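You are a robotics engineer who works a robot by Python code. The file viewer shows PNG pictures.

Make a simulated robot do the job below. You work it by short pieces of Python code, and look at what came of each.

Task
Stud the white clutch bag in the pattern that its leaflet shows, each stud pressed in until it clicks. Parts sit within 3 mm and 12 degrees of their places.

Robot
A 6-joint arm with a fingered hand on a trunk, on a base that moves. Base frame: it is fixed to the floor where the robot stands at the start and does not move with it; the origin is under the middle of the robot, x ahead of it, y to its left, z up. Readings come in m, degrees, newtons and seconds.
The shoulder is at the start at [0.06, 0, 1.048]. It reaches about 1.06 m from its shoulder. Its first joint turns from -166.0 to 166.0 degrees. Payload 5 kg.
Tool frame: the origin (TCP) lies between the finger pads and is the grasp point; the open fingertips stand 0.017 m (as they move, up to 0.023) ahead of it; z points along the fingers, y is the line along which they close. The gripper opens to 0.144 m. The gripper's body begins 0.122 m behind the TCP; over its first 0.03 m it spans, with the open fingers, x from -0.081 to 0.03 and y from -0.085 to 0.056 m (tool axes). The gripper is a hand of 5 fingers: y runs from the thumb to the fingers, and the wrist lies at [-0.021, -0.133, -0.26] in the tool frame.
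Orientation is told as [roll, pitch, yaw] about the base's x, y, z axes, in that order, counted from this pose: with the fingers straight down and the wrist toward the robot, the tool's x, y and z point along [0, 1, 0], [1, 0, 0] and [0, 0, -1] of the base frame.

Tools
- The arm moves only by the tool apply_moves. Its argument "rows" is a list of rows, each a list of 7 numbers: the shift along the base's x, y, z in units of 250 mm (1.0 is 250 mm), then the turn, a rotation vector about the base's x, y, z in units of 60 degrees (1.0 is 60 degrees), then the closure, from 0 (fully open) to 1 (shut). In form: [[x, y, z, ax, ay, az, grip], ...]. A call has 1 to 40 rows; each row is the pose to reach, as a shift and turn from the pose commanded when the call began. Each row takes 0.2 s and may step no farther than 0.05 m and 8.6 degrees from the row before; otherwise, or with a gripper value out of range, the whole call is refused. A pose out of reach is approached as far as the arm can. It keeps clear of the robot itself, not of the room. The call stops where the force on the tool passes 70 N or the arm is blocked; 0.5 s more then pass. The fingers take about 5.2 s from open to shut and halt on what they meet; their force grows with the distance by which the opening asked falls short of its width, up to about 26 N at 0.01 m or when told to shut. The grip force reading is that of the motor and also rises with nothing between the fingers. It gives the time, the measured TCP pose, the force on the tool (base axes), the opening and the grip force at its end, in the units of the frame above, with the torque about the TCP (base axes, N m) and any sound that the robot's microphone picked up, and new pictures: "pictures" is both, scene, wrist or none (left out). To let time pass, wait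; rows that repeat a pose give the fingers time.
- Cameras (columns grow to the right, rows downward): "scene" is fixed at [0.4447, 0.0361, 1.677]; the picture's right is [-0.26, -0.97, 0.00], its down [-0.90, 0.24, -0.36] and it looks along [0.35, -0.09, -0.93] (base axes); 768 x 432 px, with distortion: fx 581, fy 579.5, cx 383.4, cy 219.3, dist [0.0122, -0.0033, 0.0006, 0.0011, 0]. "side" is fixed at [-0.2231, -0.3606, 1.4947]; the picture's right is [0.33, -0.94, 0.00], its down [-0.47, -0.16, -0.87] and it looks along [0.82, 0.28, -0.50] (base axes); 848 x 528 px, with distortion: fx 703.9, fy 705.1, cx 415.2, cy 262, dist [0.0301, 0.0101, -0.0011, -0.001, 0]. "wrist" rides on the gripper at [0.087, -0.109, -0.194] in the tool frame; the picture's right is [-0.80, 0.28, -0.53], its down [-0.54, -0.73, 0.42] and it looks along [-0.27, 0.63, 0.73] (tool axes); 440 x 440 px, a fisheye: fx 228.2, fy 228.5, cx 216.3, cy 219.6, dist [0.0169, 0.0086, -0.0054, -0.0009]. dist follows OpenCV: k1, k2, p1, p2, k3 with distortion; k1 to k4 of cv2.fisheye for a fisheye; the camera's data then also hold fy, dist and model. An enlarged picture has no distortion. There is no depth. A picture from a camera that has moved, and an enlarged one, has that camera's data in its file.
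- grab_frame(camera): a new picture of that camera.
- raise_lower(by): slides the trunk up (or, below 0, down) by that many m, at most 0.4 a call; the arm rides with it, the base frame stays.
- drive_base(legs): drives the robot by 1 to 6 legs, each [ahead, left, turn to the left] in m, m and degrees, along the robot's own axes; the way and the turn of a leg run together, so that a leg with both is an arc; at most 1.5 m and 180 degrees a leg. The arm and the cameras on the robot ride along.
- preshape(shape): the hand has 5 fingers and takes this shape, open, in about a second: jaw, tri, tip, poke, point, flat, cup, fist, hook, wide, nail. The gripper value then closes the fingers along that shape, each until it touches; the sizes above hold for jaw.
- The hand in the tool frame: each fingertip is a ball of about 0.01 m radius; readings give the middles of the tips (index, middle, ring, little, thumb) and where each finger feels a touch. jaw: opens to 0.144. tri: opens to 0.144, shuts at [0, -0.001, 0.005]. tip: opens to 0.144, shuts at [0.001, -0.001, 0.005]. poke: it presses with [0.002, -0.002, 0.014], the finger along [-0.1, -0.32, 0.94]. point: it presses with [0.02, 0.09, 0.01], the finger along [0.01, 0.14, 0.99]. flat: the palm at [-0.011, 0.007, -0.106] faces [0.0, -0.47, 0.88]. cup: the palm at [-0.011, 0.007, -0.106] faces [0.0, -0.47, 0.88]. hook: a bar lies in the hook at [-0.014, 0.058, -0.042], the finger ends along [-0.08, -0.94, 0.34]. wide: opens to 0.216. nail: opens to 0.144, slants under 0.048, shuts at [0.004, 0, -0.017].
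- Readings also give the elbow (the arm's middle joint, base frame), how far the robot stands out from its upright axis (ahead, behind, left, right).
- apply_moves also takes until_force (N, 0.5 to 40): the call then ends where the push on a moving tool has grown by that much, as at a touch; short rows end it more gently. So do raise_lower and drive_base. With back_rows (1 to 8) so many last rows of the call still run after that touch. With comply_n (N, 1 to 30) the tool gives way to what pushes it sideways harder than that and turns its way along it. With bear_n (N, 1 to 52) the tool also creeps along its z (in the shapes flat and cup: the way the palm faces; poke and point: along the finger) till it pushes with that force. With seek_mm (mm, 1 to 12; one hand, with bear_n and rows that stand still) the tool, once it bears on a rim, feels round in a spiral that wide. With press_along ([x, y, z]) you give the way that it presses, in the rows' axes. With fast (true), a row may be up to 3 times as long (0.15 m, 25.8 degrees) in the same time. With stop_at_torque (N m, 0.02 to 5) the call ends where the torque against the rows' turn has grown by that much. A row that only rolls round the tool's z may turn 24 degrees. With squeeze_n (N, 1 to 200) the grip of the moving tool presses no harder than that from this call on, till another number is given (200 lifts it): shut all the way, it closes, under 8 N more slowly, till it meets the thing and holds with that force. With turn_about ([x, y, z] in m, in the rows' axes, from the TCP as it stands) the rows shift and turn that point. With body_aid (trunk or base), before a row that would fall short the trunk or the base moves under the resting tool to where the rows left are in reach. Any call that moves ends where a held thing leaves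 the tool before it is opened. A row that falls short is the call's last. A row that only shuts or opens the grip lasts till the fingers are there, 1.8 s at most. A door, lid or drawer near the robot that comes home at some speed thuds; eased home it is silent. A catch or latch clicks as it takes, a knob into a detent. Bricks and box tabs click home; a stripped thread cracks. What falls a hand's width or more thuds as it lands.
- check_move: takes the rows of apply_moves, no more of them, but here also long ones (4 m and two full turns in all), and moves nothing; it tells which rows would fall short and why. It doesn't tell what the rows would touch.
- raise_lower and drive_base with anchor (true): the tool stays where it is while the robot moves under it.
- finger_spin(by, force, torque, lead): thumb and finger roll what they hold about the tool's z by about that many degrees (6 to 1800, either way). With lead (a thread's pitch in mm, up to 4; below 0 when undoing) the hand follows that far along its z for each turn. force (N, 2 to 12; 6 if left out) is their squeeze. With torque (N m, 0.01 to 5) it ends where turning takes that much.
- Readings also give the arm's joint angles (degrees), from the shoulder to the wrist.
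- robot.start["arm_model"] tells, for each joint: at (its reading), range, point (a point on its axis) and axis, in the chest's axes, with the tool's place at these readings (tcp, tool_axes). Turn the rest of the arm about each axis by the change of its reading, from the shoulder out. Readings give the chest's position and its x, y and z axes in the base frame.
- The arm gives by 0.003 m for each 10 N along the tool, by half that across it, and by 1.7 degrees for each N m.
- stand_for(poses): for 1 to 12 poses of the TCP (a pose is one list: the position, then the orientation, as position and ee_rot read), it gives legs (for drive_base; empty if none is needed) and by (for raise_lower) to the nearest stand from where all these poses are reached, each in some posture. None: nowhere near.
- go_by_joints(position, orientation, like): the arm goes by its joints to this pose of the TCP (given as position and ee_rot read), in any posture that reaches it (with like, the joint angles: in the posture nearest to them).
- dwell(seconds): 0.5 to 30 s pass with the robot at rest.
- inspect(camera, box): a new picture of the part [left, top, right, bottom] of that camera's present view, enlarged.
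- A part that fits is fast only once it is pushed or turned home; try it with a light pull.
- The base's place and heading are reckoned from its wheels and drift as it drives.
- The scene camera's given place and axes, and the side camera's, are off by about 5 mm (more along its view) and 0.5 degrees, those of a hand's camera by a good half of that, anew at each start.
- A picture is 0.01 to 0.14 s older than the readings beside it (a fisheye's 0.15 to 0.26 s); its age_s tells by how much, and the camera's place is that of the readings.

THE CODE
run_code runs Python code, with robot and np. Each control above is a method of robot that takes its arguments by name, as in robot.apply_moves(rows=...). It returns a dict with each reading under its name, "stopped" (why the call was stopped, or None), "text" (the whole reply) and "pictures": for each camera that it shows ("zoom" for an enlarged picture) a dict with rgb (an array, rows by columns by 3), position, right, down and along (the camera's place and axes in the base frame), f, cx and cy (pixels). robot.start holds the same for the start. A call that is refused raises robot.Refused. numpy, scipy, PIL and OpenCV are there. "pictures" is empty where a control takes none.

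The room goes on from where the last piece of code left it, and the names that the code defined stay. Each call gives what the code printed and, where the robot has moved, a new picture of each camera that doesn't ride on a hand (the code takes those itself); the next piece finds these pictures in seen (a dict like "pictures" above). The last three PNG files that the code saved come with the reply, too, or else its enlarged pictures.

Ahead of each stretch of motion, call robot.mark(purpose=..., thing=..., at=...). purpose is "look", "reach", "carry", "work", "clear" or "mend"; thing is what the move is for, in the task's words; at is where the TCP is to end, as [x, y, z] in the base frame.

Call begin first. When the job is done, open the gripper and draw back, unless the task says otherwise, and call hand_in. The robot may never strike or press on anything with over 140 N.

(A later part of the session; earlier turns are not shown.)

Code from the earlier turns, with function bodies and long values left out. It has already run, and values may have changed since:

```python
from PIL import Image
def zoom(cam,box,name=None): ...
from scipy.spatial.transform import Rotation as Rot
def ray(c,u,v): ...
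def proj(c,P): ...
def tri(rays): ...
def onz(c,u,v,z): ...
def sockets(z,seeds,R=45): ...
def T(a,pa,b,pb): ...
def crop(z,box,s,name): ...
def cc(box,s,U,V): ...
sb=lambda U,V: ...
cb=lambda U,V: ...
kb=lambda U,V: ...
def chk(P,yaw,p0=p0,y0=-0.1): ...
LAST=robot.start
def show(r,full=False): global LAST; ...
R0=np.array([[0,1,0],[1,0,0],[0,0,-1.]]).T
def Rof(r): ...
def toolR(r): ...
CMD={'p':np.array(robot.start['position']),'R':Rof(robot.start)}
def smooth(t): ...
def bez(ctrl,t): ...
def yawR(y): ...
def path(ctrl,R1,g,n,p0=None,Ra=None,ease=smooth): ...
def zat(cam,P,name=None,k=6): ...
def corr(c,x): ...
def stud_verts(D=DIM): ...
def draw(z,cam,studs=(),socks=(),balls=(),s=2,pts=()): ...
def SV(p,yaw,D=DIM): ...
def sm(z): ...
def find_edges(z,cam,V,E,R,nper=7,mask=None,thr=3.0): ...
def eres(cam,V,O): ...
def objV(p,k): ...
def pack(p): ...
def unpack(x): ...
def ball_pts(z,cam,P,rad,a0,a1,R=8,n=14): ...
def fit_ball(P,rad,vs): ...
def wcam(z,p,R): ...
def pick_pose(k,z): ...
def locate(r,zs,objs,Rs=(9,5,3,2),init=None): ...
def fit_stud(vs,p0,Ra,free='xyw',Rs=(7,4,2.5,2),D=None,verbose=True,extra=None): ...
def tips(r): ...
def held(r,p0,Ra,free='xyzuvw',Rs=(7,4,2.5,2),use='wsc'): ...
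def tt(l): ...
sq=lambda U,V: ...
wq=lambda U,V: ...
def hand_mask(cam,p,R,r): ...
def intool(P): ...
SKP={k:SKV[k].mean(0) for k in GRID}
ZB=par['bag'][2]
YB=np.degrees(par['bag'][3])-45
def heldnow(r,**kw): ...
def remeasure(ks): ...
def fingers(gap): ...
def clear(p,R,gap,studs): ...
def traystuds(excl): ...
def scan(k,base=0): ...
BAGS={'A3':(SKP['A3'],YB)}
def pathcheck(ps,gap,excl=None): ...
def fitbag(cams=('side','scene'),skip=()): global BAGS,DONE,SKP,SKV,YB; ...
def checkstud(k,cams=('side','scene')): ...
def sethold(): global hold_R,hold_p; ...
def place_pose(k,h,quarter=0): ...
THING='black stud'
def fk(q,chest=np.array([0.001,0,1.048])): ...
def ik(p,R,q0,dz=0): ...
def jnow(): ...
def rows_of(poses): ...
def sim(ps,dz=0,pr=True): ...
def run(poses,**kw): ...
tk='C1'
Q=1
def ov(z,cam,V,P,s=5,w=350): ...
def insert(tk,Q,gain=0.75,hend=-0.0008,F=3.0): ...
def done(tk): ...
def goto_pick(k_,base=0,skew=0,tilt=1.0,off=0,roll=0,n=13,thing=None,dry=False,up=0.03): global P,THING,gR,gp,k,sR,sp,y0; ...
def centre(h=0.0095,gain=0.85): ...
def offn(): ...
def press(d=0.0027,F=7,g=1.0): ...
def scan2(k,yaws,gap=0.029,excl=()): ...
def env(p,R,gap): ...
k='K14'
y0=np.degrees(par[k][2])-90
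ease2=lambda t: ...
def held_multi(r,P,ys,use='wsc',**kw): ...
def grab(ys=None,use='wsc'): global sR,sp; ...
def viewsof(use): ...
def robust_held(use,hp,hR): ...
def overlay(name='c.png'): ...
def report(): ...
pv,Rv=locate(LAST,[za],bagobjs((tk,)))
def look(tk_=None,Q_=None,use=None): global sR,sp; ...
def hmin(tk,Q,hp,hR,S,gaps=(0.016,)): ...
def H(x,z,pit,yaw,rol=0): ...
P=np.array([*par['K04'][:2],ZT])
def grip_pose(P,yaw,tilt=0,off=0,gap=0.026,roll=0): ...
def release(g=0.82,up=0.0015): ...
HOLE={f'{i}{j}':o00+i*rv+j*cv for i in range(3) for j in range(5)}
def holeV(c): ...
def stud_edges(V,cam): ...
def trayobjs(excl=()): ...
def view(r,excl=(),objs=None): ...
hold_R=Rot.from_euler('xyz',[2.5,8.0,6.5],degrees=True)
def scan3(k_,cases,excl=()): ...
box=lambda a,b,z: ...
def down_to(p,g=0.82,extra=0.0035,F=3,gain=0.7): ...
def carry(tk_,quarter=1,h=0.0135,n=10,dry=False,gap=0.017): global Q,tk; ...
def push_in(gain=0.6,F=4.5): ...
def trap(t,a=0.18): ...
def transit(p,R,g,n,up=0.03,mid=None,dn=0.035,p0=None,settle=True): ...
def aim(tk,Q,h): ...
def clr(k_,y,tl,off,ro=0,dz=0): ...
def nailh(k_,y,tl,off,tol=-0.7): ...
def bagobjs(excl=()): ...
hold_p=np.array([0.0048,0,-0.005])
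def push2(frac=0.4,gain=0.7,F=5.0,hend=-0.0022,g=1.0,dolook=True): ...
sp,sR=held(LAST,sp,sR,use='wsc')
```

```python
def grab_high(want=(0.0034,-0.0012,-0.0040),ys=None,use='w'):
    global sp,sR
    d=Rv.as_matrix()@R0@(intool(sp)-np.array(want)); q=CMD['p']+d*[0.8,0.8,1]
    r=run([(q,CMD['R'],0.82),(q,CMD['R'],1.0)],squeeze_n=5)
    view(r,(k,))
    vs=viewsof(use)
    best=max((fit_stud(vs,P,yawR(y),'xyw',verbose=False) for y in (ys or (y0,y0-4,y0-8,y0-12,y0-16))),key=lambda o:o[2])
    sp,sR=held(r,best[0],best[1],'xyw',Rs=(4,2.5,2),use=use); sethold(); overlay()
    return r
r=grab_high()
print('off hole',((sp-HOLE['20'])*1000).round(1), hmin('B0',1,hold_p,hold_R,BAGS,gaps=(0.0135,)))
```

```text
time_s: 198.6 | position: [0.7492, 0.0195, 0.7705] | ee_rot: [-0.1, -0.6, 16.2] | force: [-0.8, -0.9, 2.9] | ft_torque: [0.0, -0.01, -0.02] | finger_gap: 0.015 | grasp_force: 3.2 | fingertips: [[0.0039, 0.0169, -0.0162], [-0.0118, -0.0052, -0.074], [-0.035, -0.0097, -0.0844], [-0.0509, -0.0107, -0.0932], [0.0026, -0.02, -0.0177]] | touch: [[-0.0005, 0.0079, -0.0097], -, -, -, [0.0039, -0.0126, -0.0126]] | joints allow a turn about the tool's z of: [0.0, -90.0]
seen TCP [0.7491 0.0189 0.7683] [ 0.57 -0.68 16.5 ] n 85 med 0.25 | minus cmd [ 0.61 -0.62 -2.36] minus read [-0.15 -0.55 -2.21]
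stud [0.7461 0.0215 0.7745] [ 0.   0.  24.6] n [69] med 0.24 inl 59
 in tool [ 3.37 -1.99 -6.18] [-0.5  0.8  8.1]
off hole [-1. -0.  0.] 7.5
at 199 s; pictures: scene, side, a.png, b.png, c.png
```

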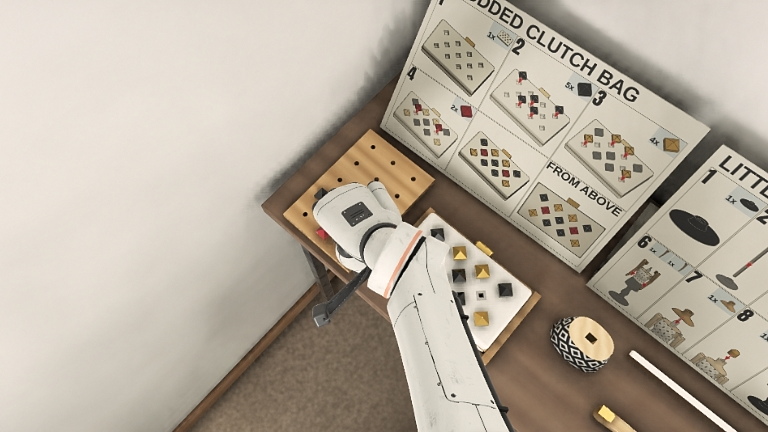

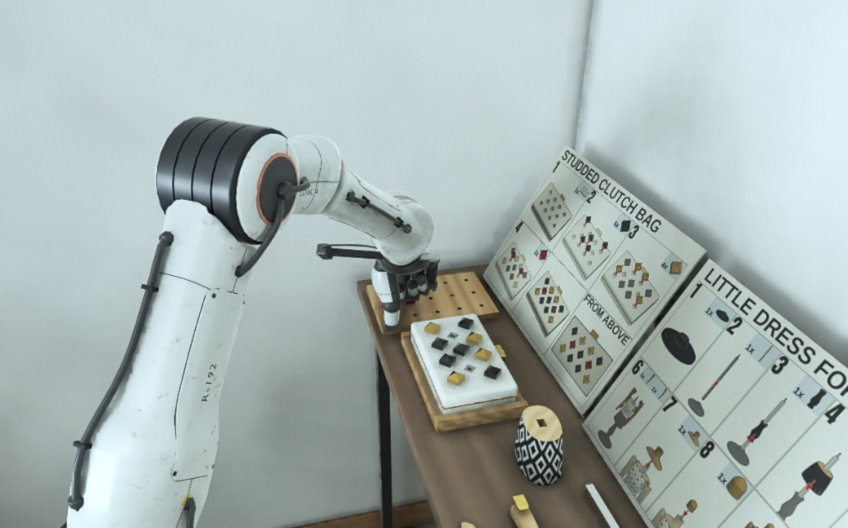

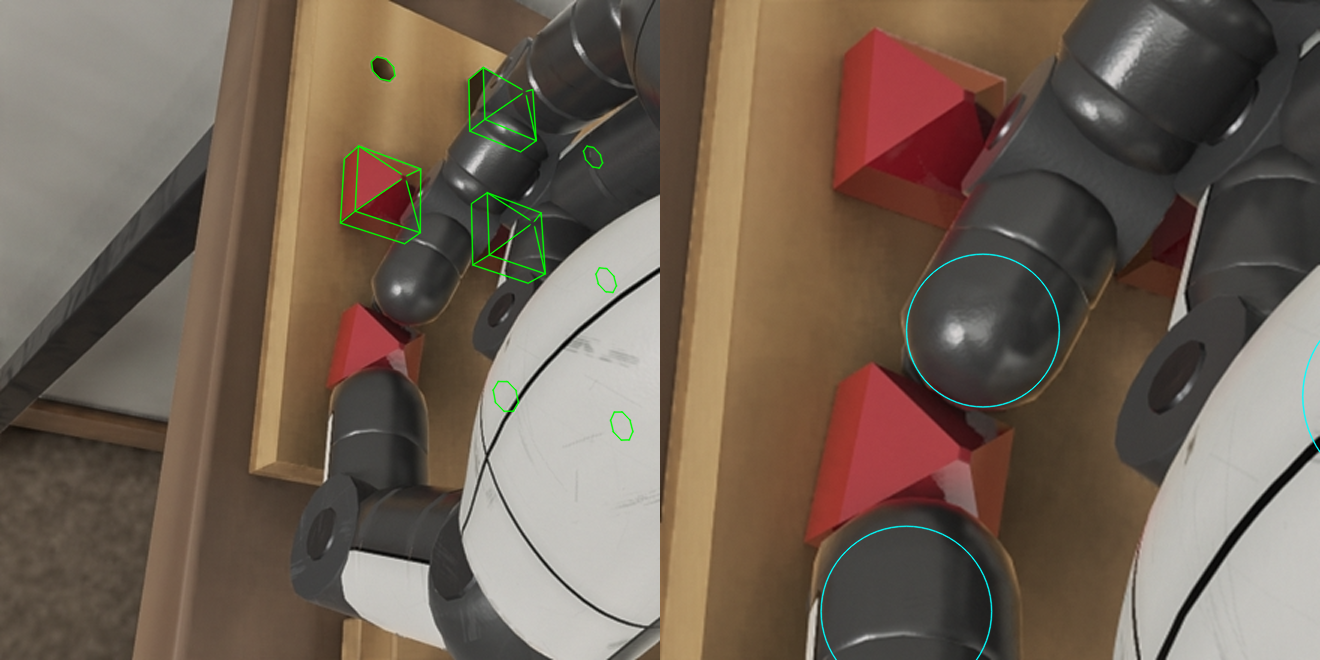

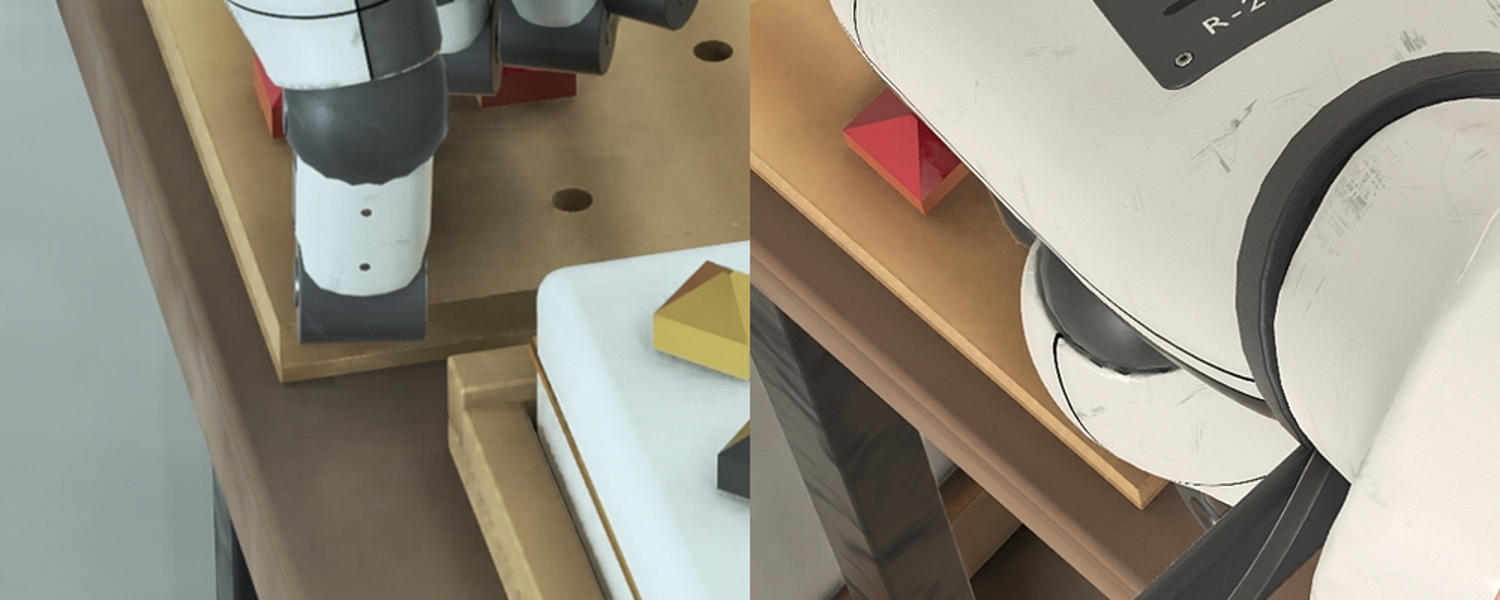

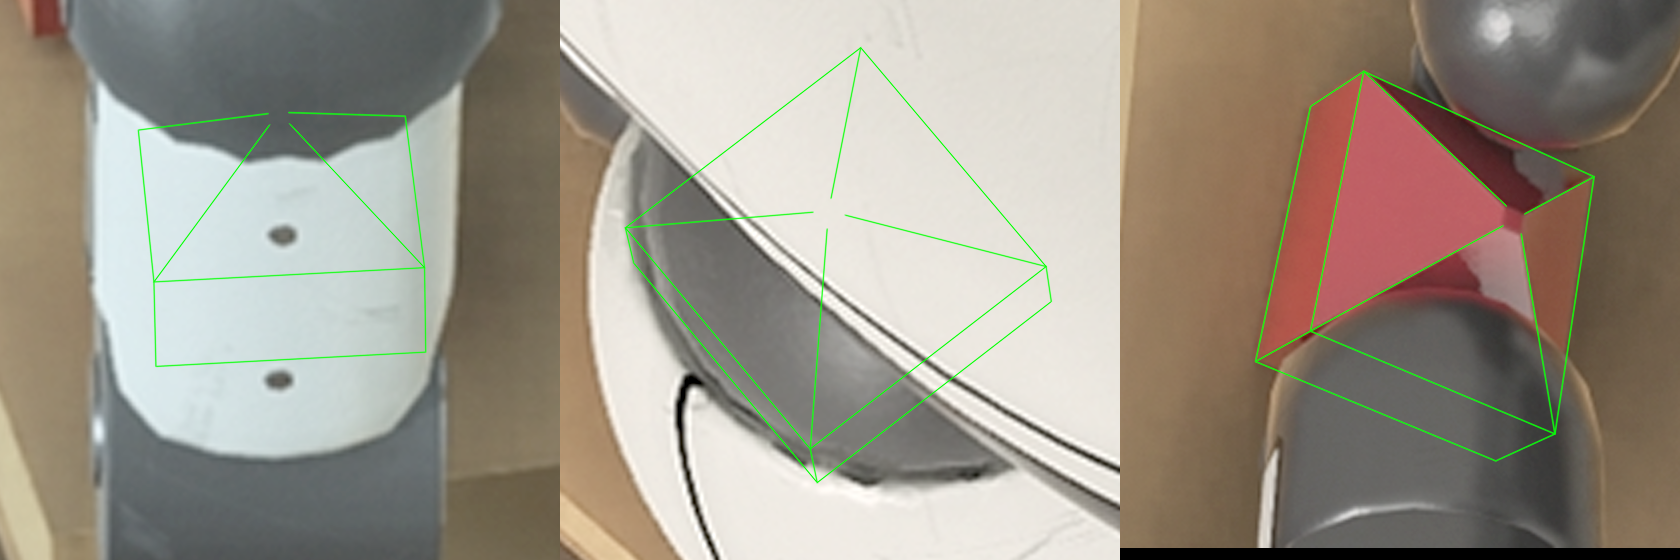

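```python
remeasure(['R10'])
view(LAST,(k,)); sp,sR=held(LAST,sp,sR,'xyw',use='w'); sethold(); overlay()
p2,R2=held(LAST,sp,sR,'xyzuvw',Rs=(3,2),use='w')
print(hmin('B0',1,hold_p,hold_R,BAGS,gaps=(0.0135,)))
g_=robot.grab_frame(camera='wrist'); print(g_['text'][:600])
```

```text
R10 [-0.3  0.4] 32.3 100
seen TCP [0.7477 0.0196 0.7697] [ 0.02 -0.58 16.2 ] n 86 med 0.19 | minus cmd [-0.76  0.03 -1.  ] minus read [-1.52  0.09 -0.84]
stud [0.7457 0.022  0.7745] [ 0.   0.  24.4] n [66] med 0.14 inl 65
 in tool [ 2.87 -1.16 -4.84] [0.1 0.6 8.2]
stud [0.7458 0.022  0.7745] [-0.2 -0.5 24.5] n [67] med 0.07 inl 66
 in tool [ 2.84 -1.06 -4.81] [-0.2  0.1  8.3]
5.75
taken
at 199 s; pictures: a.png, b.png, c.png
```

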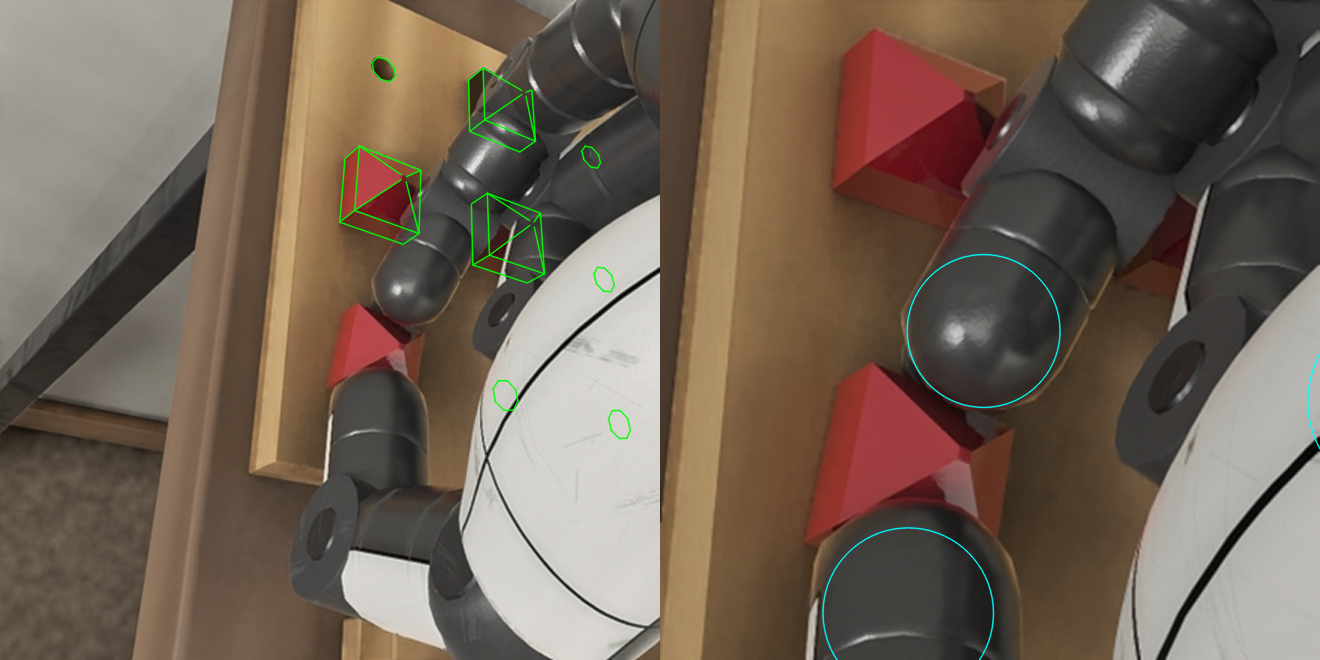

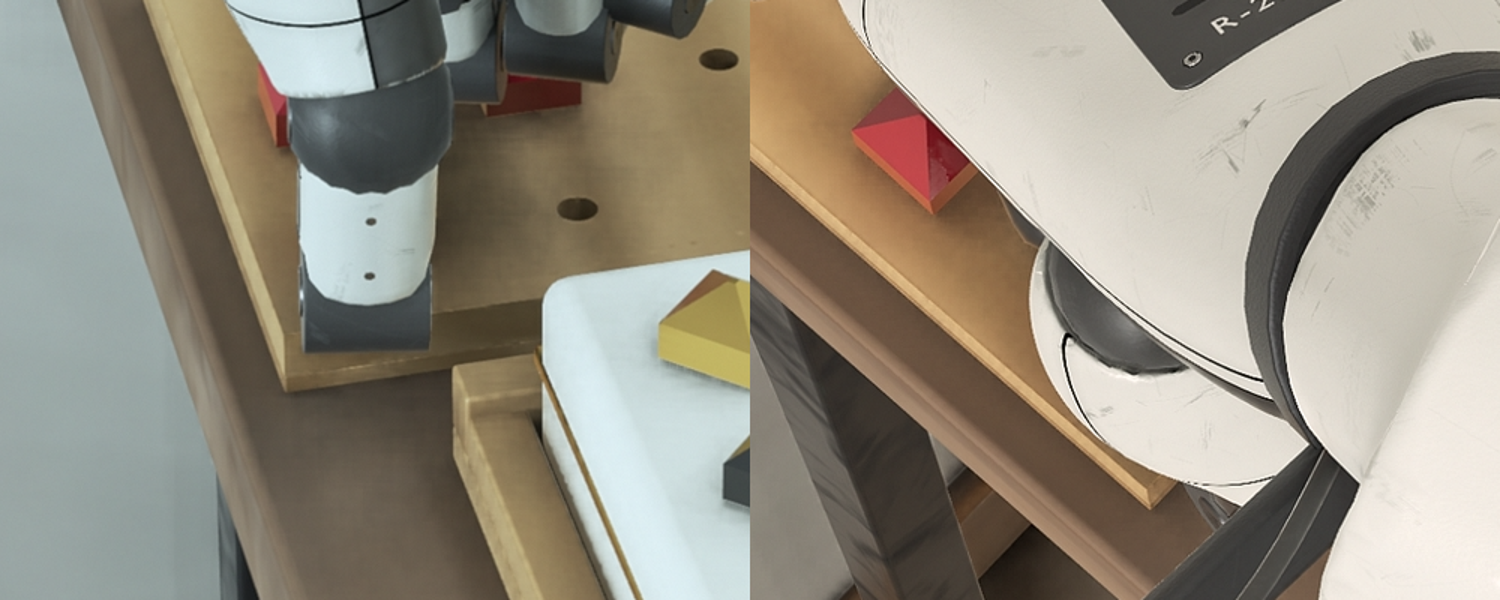

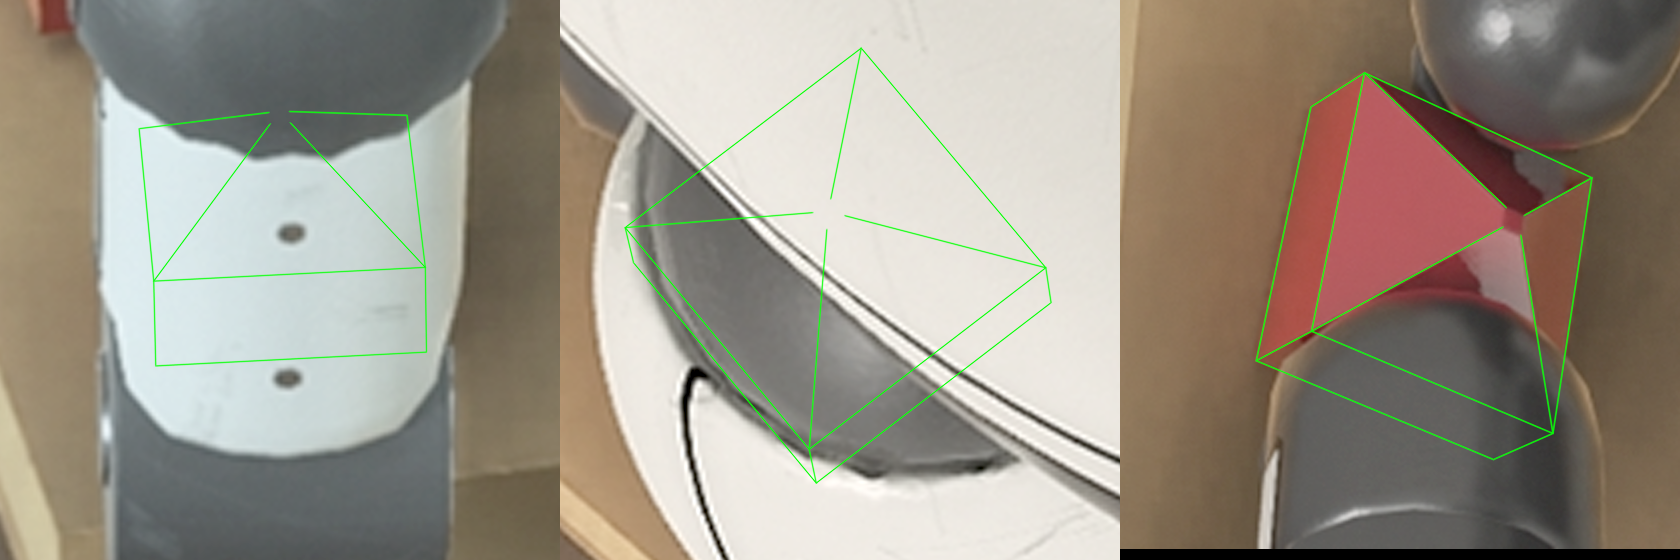

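```python
r=carry('B0',1,h=0.0138,n=10,gap=0.015)
print(hmin('B0',1,hold_p,hold_R,BAGS,gaps=(0.0135,)))
```

```text
clear [2, 5, 9, 14, 20, 24, 34, 44, 44, 40, 36, 26, 20, 13, 10, 9, 9, 8] step 0.029
18 [   4.   27.   73.   13.   25. -132.    0.  246.] [ 22.  40.  96.  27.  88. -52.   0. 398.]
shank over set studs [29, 23, 14]
time_s: 202.5 | position: [0.6872, -0.1101, 0.8207] | ee_rot: [-0.1, -0.7, 70.3] | force: [-0.2, 0.1, -0.7] | ft_torque: [-0.01, 0.0, 0.0] | finger_gap: 0.0123 | grasp_force: 2.7 | fingertips: [[0.0041, 0.0163, -0.0149], [-0.0117, -0.0054, -0.077], [-0.0348, -0.0075, -0.087], [-0.0519, -0.0099, -0.0949], [0.0036, -0.019, -0.0181]] | touch: [[-0.0019, 0.0084, -0.0074], -, -, -, [-0.0022, -0.0111, -0.0069]] | joints allow a turn about the tool's z of: [70.0, -30.0]
seen TCP [ 0.6877 -0.1097  0.8193] [-0.19 -0.6  70.33] n 368 med 0.17 | minus cmd [-0.24 -0.28 -1.81] minus read [ 0.51  0.42 -1.35]
stud [ 0.6849 -0.1103  0.8217] [-10.8   0.5  73.8] n [56, 62, 59] med 0.22 inl 158
 in tool [ 2.39 -1.5  -2.39] [-10.5   1.1   3.5]
stud [ 0.6851 -0.1103  0.8218] [-11.3   0.2  73.9] n [62, 59] med 0.1 inl 115
 in tool [ 2.27 -1.42 -2.48] [-11.1   0.8   3.5]
OFF [ 0.49 -0.88 11.4 ] shank tip [ 1.8  -1.29  4.53] [-11.3   0.2  -4.6]
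5.75
at 203 s; pictures: scene, side, a.png, b.png, c.png
```

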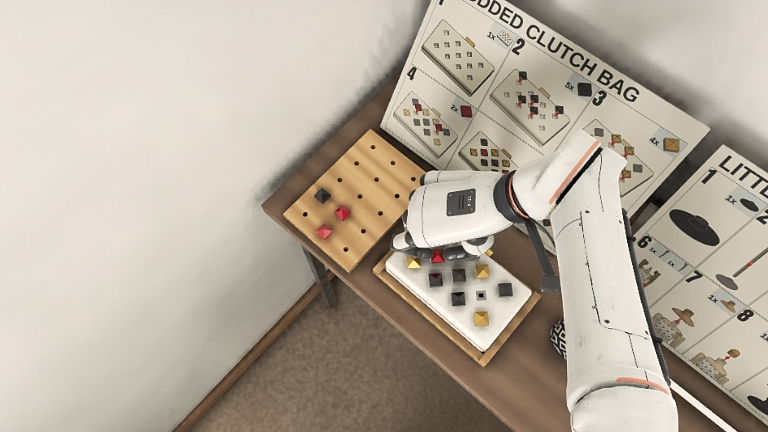

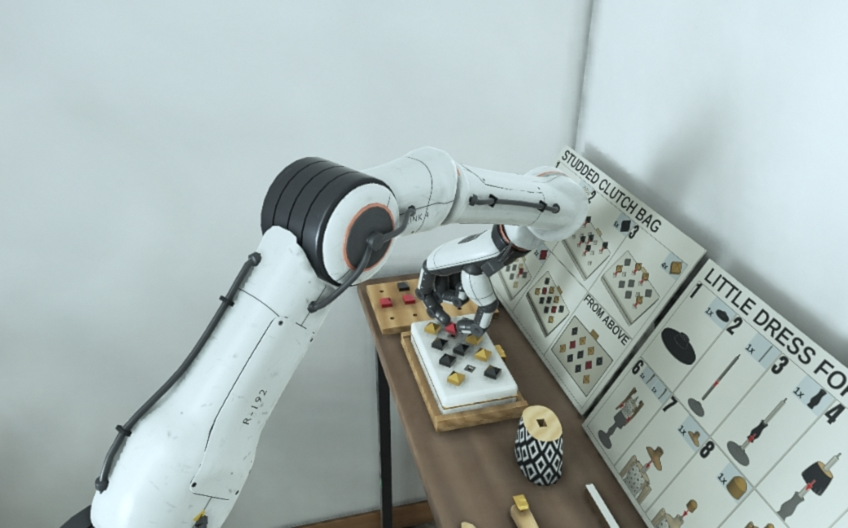

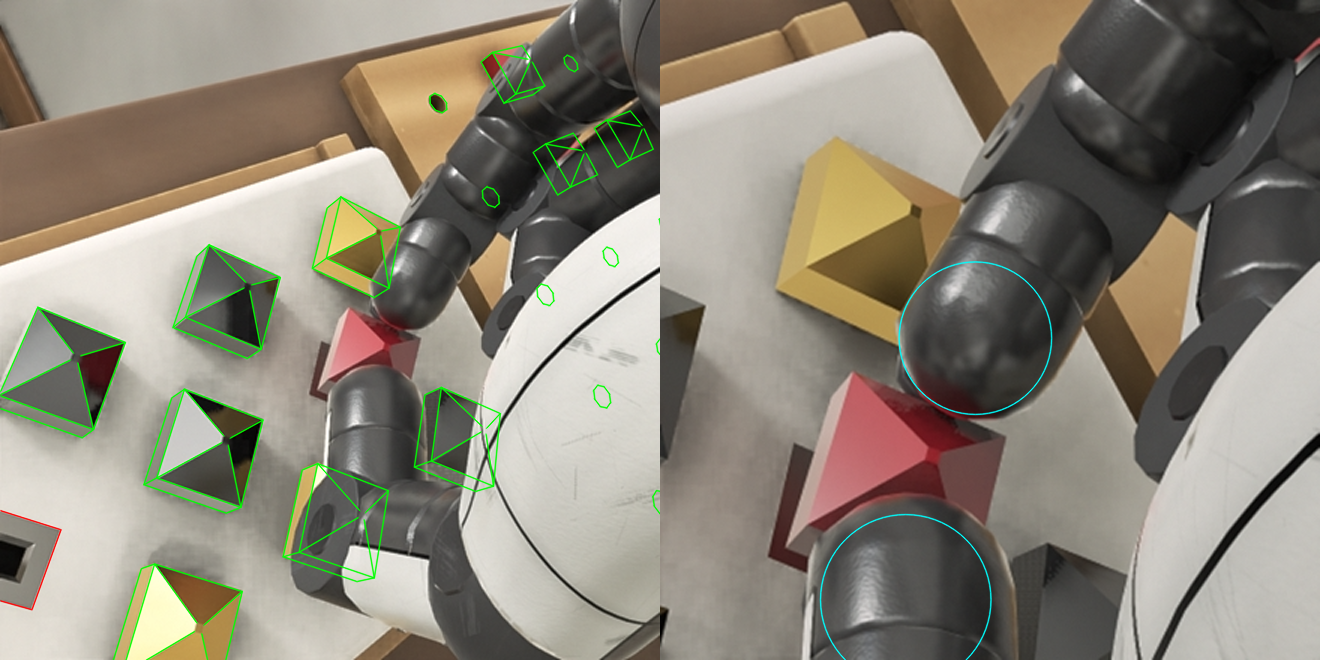

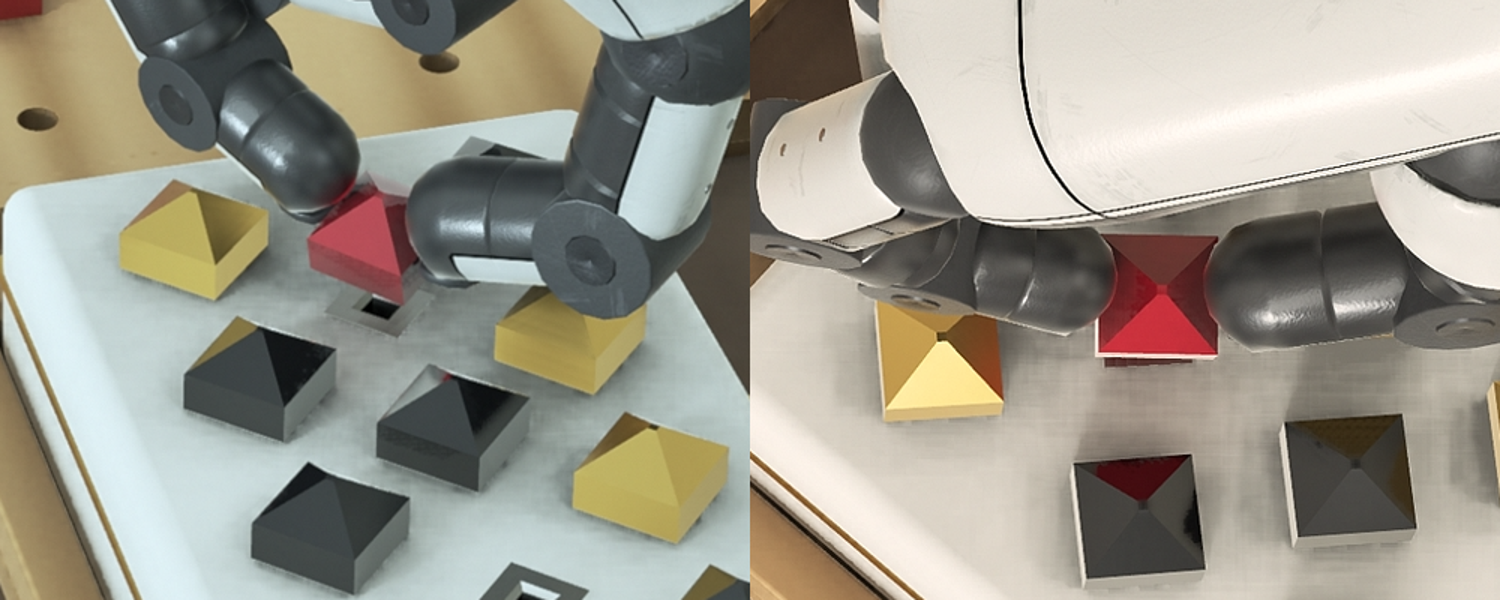

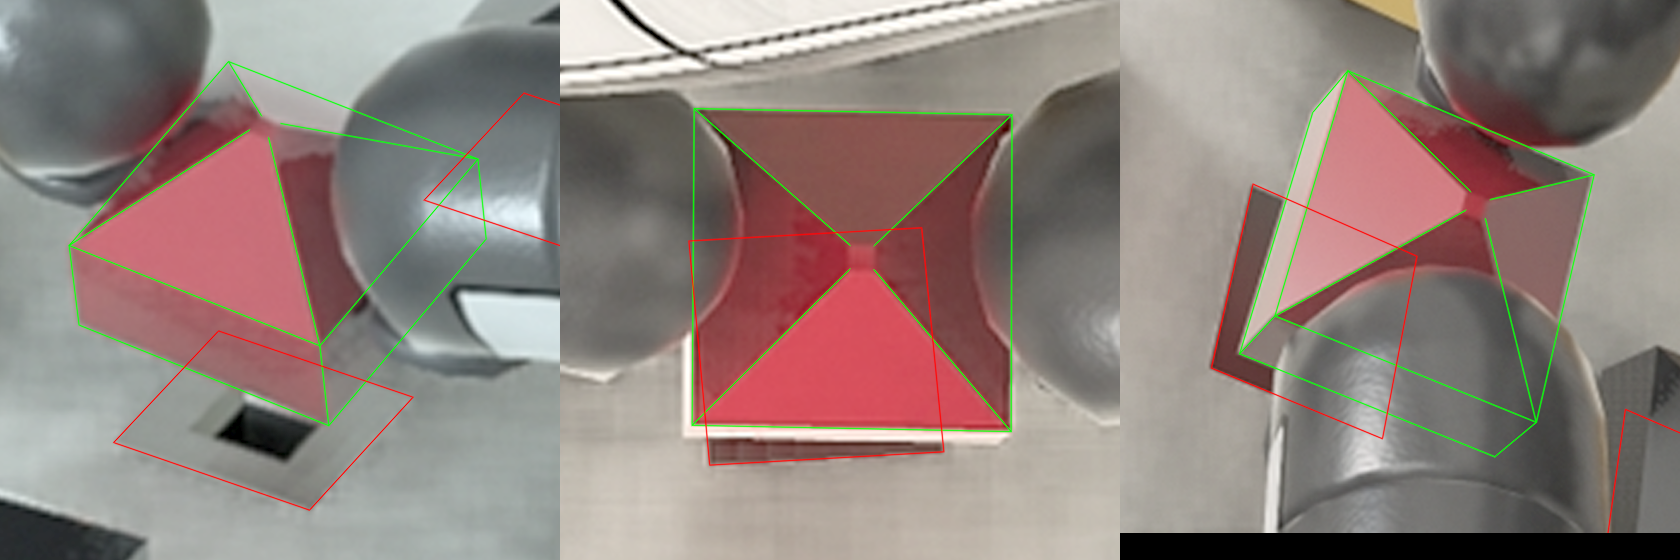

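```python
def plan(fr,fy,ref=-0.006):
    dv=(yawR(YB+90*Q)*sR.inv()).as_rotvec()*[fr,fr,fy]; dR=Rot.from_rotvec(dv)
    m=sp+sR.apply([0,0,ref]); o=(m-SKP[tk])*[1,1,0]
    tcp=m+dR.apply(pv-m)-o; s2=m+dR.apply(sp-m)-o; h0=s2[2]-ZB
    out=[]
    for gap in (0.0125,0.02):
        for h in np.arange(0,0.012,0.00025):
            c=clear(tcp+[0,0,h-h0],dR*Rv,gap,BAGS)
            if min(c.values())>0: out.append((float(round(h*1000,2)),min(c,key=c.get))); break
    return tcp,dR,h0,out
for fr in (0,0.3,0.5,0.75,1):
    print(fr,[(fy,plan(fr,fy)[3]) for fy in (0,0.5,1)])
z=zat('side',SKP['B2'],k=16); Image.fromarray(z['rgb']).save('a.png')
z=zat('side',SKP['B0']+[0,0,0.006],k=14); Image.fromarray(z['rgb']).save('b.png')
```

```text
0 [(0, [(3.0, 'C0'), (4.5, 'C0')]), (0.5, [(3.5, 'C0'), (4.75, 'C0')]), (1, [(4.0, 'C0'), (5.25, 'C0')])]
0.3 [(0, [(3.0, 'A1'), (4.25, 'C0')]), (0.5, [(3.75, 'A1'), (4.5, 'A1')]), (1, [(4.5, 'A1'), (5.25, 'A1')])]
0.5 [(0, [(3.5, 'A1'), (4.5, 'A1')]), (0.5, [(4.25, 'A1'), (5.0, 'A1')]), (1, [(4.75, 'A1'), (5.75, 'A1')])]
0.75 [(0, [(4.25, 'A1'), (5.0, 'A1')]), (0.5, [(4.75, 'A1'), (5.75, 'A1')]), (1, [(5.25, 'A1'), (6.25, 'A1')])]
1 [(0, [(4.75, 'A1'), (5.75, 'A1')]), (0.5, [(5.25, 'A1'), (6.25, 'A1')]), (1, [(5.5, 'A1'), (6.5, 'A1')])]
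at 203 s; pictures: a.png, b.png
```

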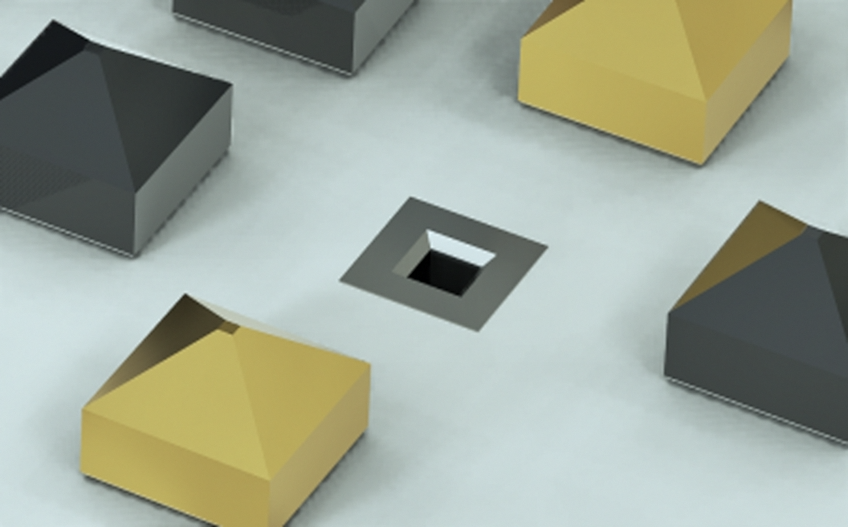

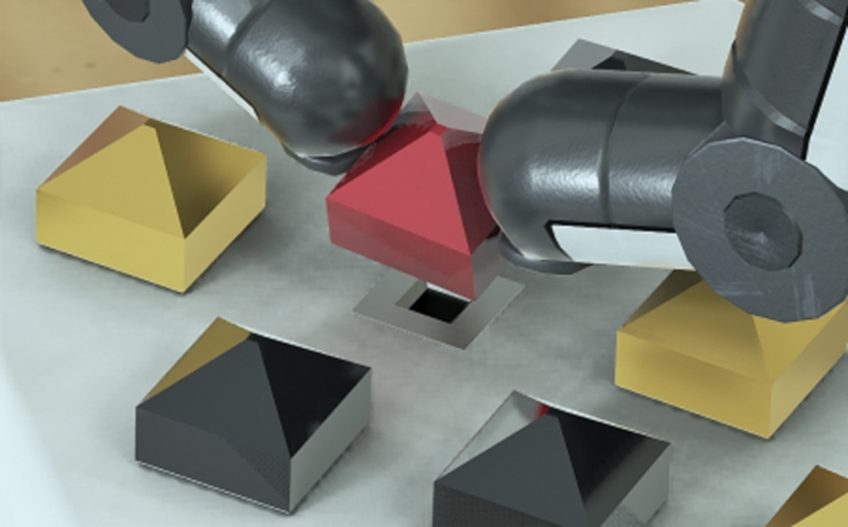

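```python
tcp,dR,h0,o_=plan(0.65,0.4); print(o_)
q=CMD['p']+(tcp-pv)+[0,0,0.0095-h0]
robot.mark(purpose='carry',thing=THING,at=[float(x) for x in q])
ps=path([q],dR*CMD['R'],1.0,4); ps.append(ps[-1])
r=run(ps); look()
print(plan(0,0)[3])
```

```text
[(4.5, 'A1'), (5.25, 'A1')]
time_s: 203.7 | position: [0.6869, -0.1085, 0.8181] | ee_rot: [7.5, -0.2, 72.3] | force: [0.0, -0.1, 0.4] | ft_torque: [0.02, -0.02, -0.01] | finger_gap: 0.0123 | grasp_force: 2.9 | fingertips: [[0.0041, 0.0163, -0.0149], [-0.0117, -0.0054, -0.077], [-0.0348, -0.0075, -0.087], [-0.0519, -0.0099, -0.0949], [0.0036, -0.019, -0.0181]] | touch: [[-0.0016, 0.0085, -0.0076], -, -, -, [-0.0023, -0.011, -0.007]] | joints allow a turn about the tool's z of: [210.0, -30.0]
seen TCP [ 0.6867 -0.1094  0.8179] [ 6.9  -0.36 71.98] n 334 med 0.21 | minus cmd [ 0.02 -1.16 -1.12] minus read [-0.16 -0.89 -0.25]
stud [ 0.6844 -0.11    0.8202] [-4.2  0.  75.5] n [59, 59, 65] med 0.17 inl 144
 in tool [ 2.29 -1.28 -2.11] [-11.1   0.8   3.5]
stud [ 0.6843 -0.1099  0.8207] [-4.3  0.1 75.6] n [60, 65] med 0.13 inl 120
 in tool [ 2.52 -1.22 -2.6 ] [-11.1   0.9   3.6]
OFF [-0.31 -0.5  10.32] shank tip [ 0.19 -0.64  3.34] [-4.3  0.1 -2.8]
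[(4.75, 'A1'), (5.75, 'A1')]
at 204 s; pictures: scene, side, a.png, b.png, c.png
```

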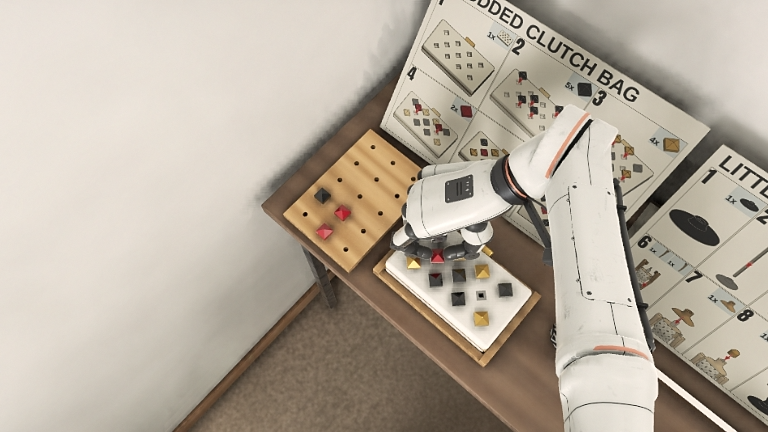

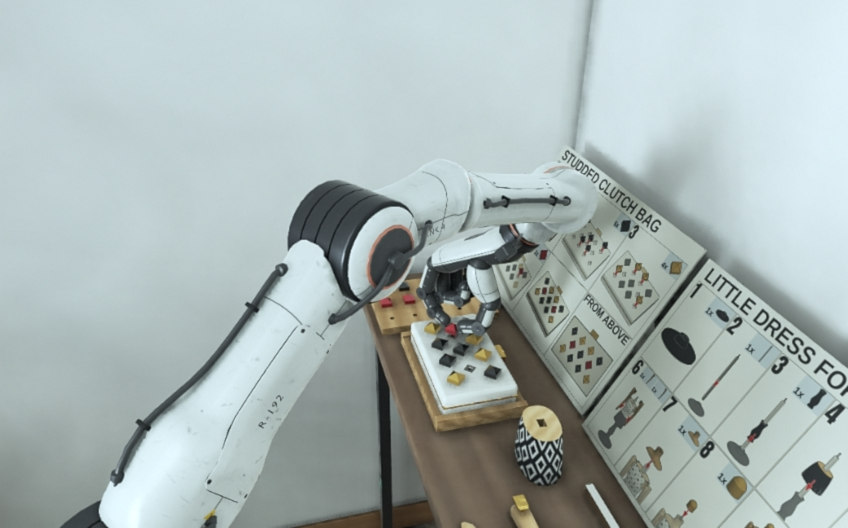

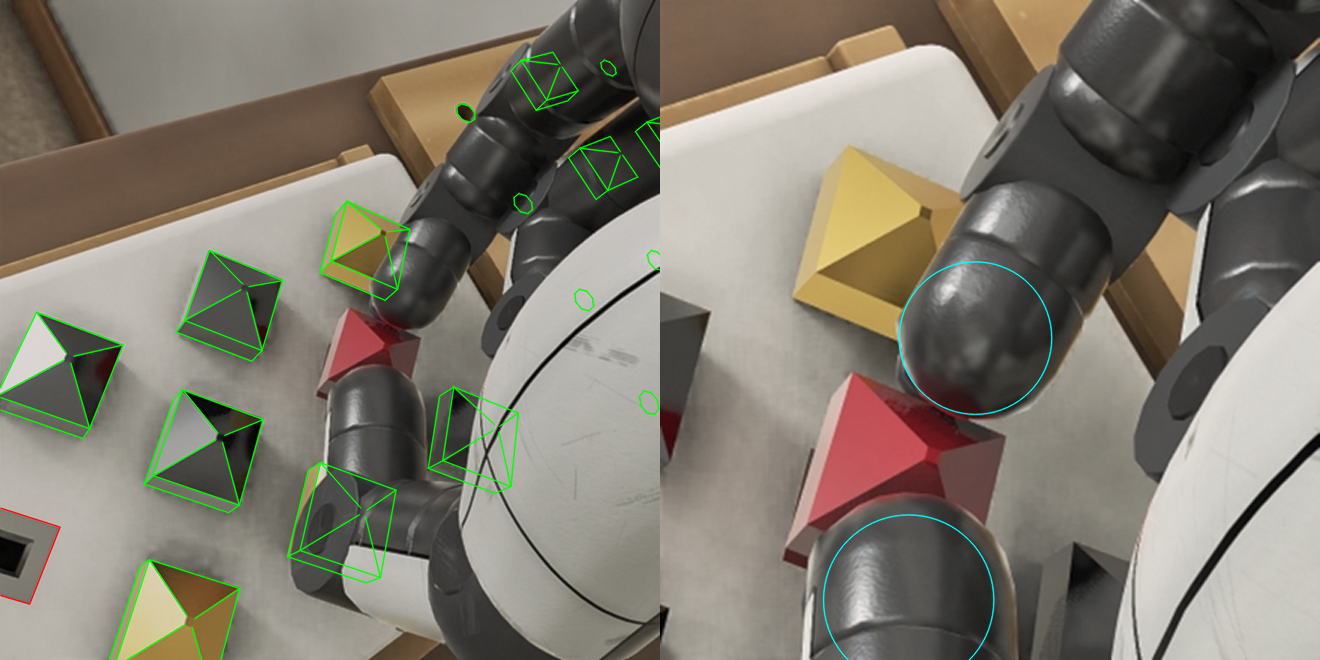

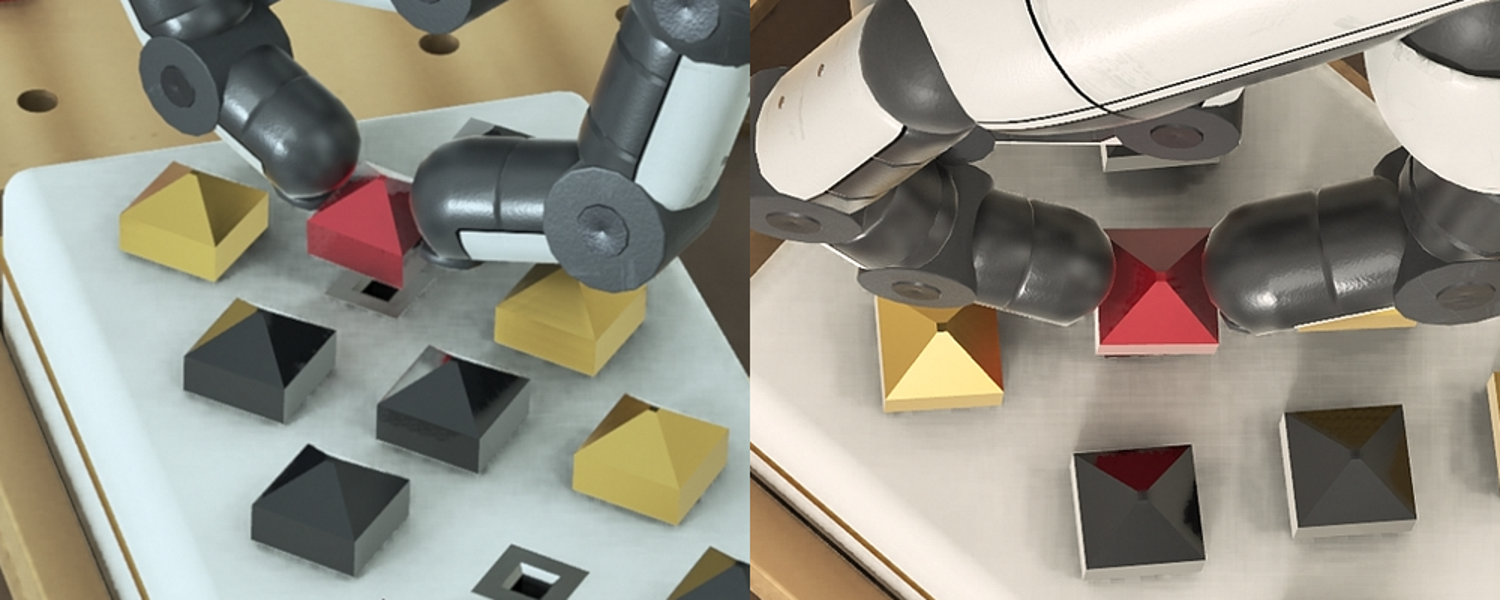

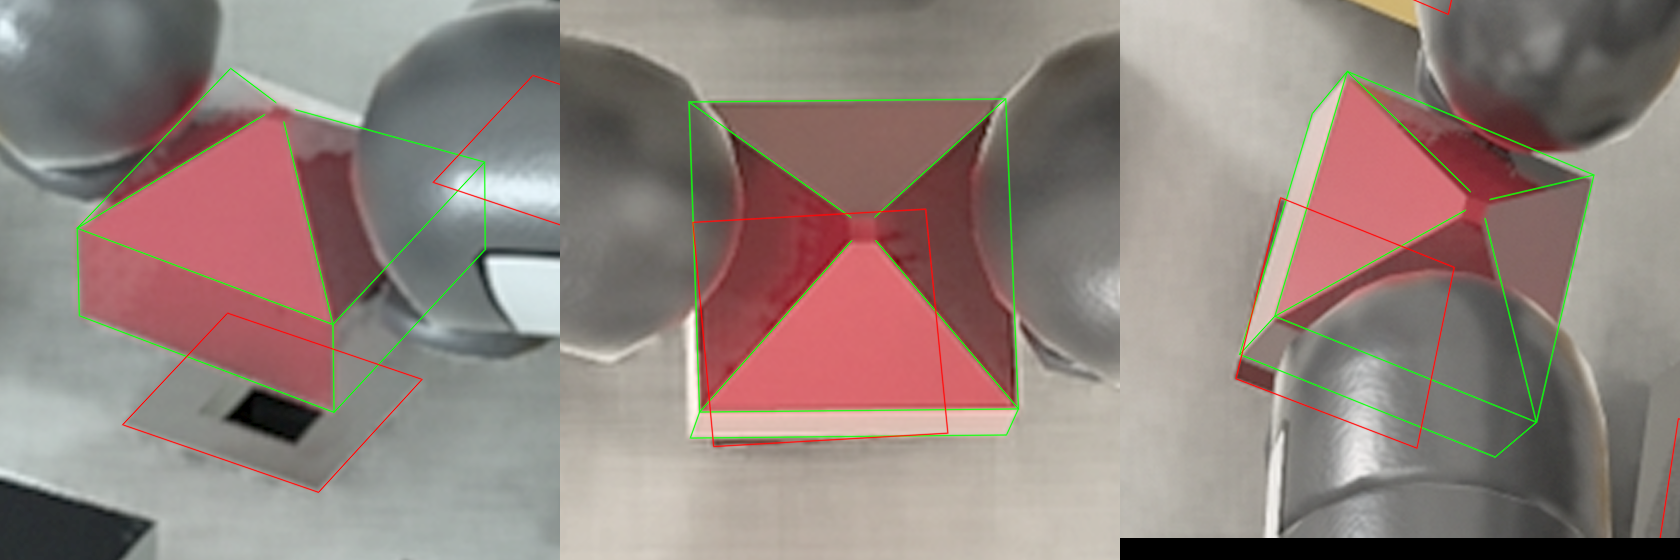

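```python
def sink(hend=0.0035,F=2.5,gain=0.8):
    o=(sp+sR.apply([0,0,-0.005])-SKP[tk])*[1,1,0]; h0=sp[2]-ZB
    q=CMD['p']-gain*o
    n=int(np.ceil((h0-hend)/0.0012)); hs=np.linspace(h0,hend,n+1)[1:]
    robot.mark(purpose='carry',thing=THING,at=[float(x) for x in q+[0,0,hend-h0]])
    r=run([(q+[0,0,h-h0],CMD['R'],1.0) for h in hs],until_force=F); look(); return r
r=sink()
```

```text
time_s: 205.6 | position: [0.6858, -0.1083, 0.8127] | ee_rot: [7.5, -0.2, 72.2] | force: [-0.2, 0.0, 0.8] | ft_torque: [-0.05, 0.01, -0.05] | finger_gap: 0.0125 | grasp_force: 2.6 | fingertips: [[0.0041, 0.0163, -0.0149], [-0.0121, -0.004, -0.0759], [-0.0348, -0.0075, -0.087], [-0.0519, -0.0099, -0.0949], [0.003, -0.0194, -0.0184]] | touch: [[-0.002, 0.0093, -0.007], -, -, -, [-0.0032, -0.0186, -0.0089]] | joints allow a turn about the tool's z of: [80.0, -30.0] | stopped in row 6: the force on the tool changed by as much as was asked; the commanded pose now lies on the row's line, as far along as the tool got
seen TCP [ 0.6861 -0.1081  0.8122] [ 7.2  -0.   72.17] n 323 med 0.19 | minus cmd [ 0.25  0.17 -0.49] minus read [ 0.25  0.17 -0.49]
stud [ 0.684  -0.109   0.8147] [-3.9  1.1 77.2] n [61, 61, 66] med 0.2 inl 161
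 in tool [ 1.99 -1.46 -2.23] [-11.1   1.7   4.9]
stud [ 0.6841 -0.1089  0.8148] [-4.3  0.6 77.5] n [62, 66] med 0.14 inl 123
 in tool [ 1.96 -1.31 -2.34] [-11.4   1.2   5.2]
OFF [-0.51  0.52  4.37] shank tip [-0.01  0.34 -2.61] [-4.3  0.6 -1. ]
at 206 s; pictures: scene, side, a.png, b.png, c.png
```

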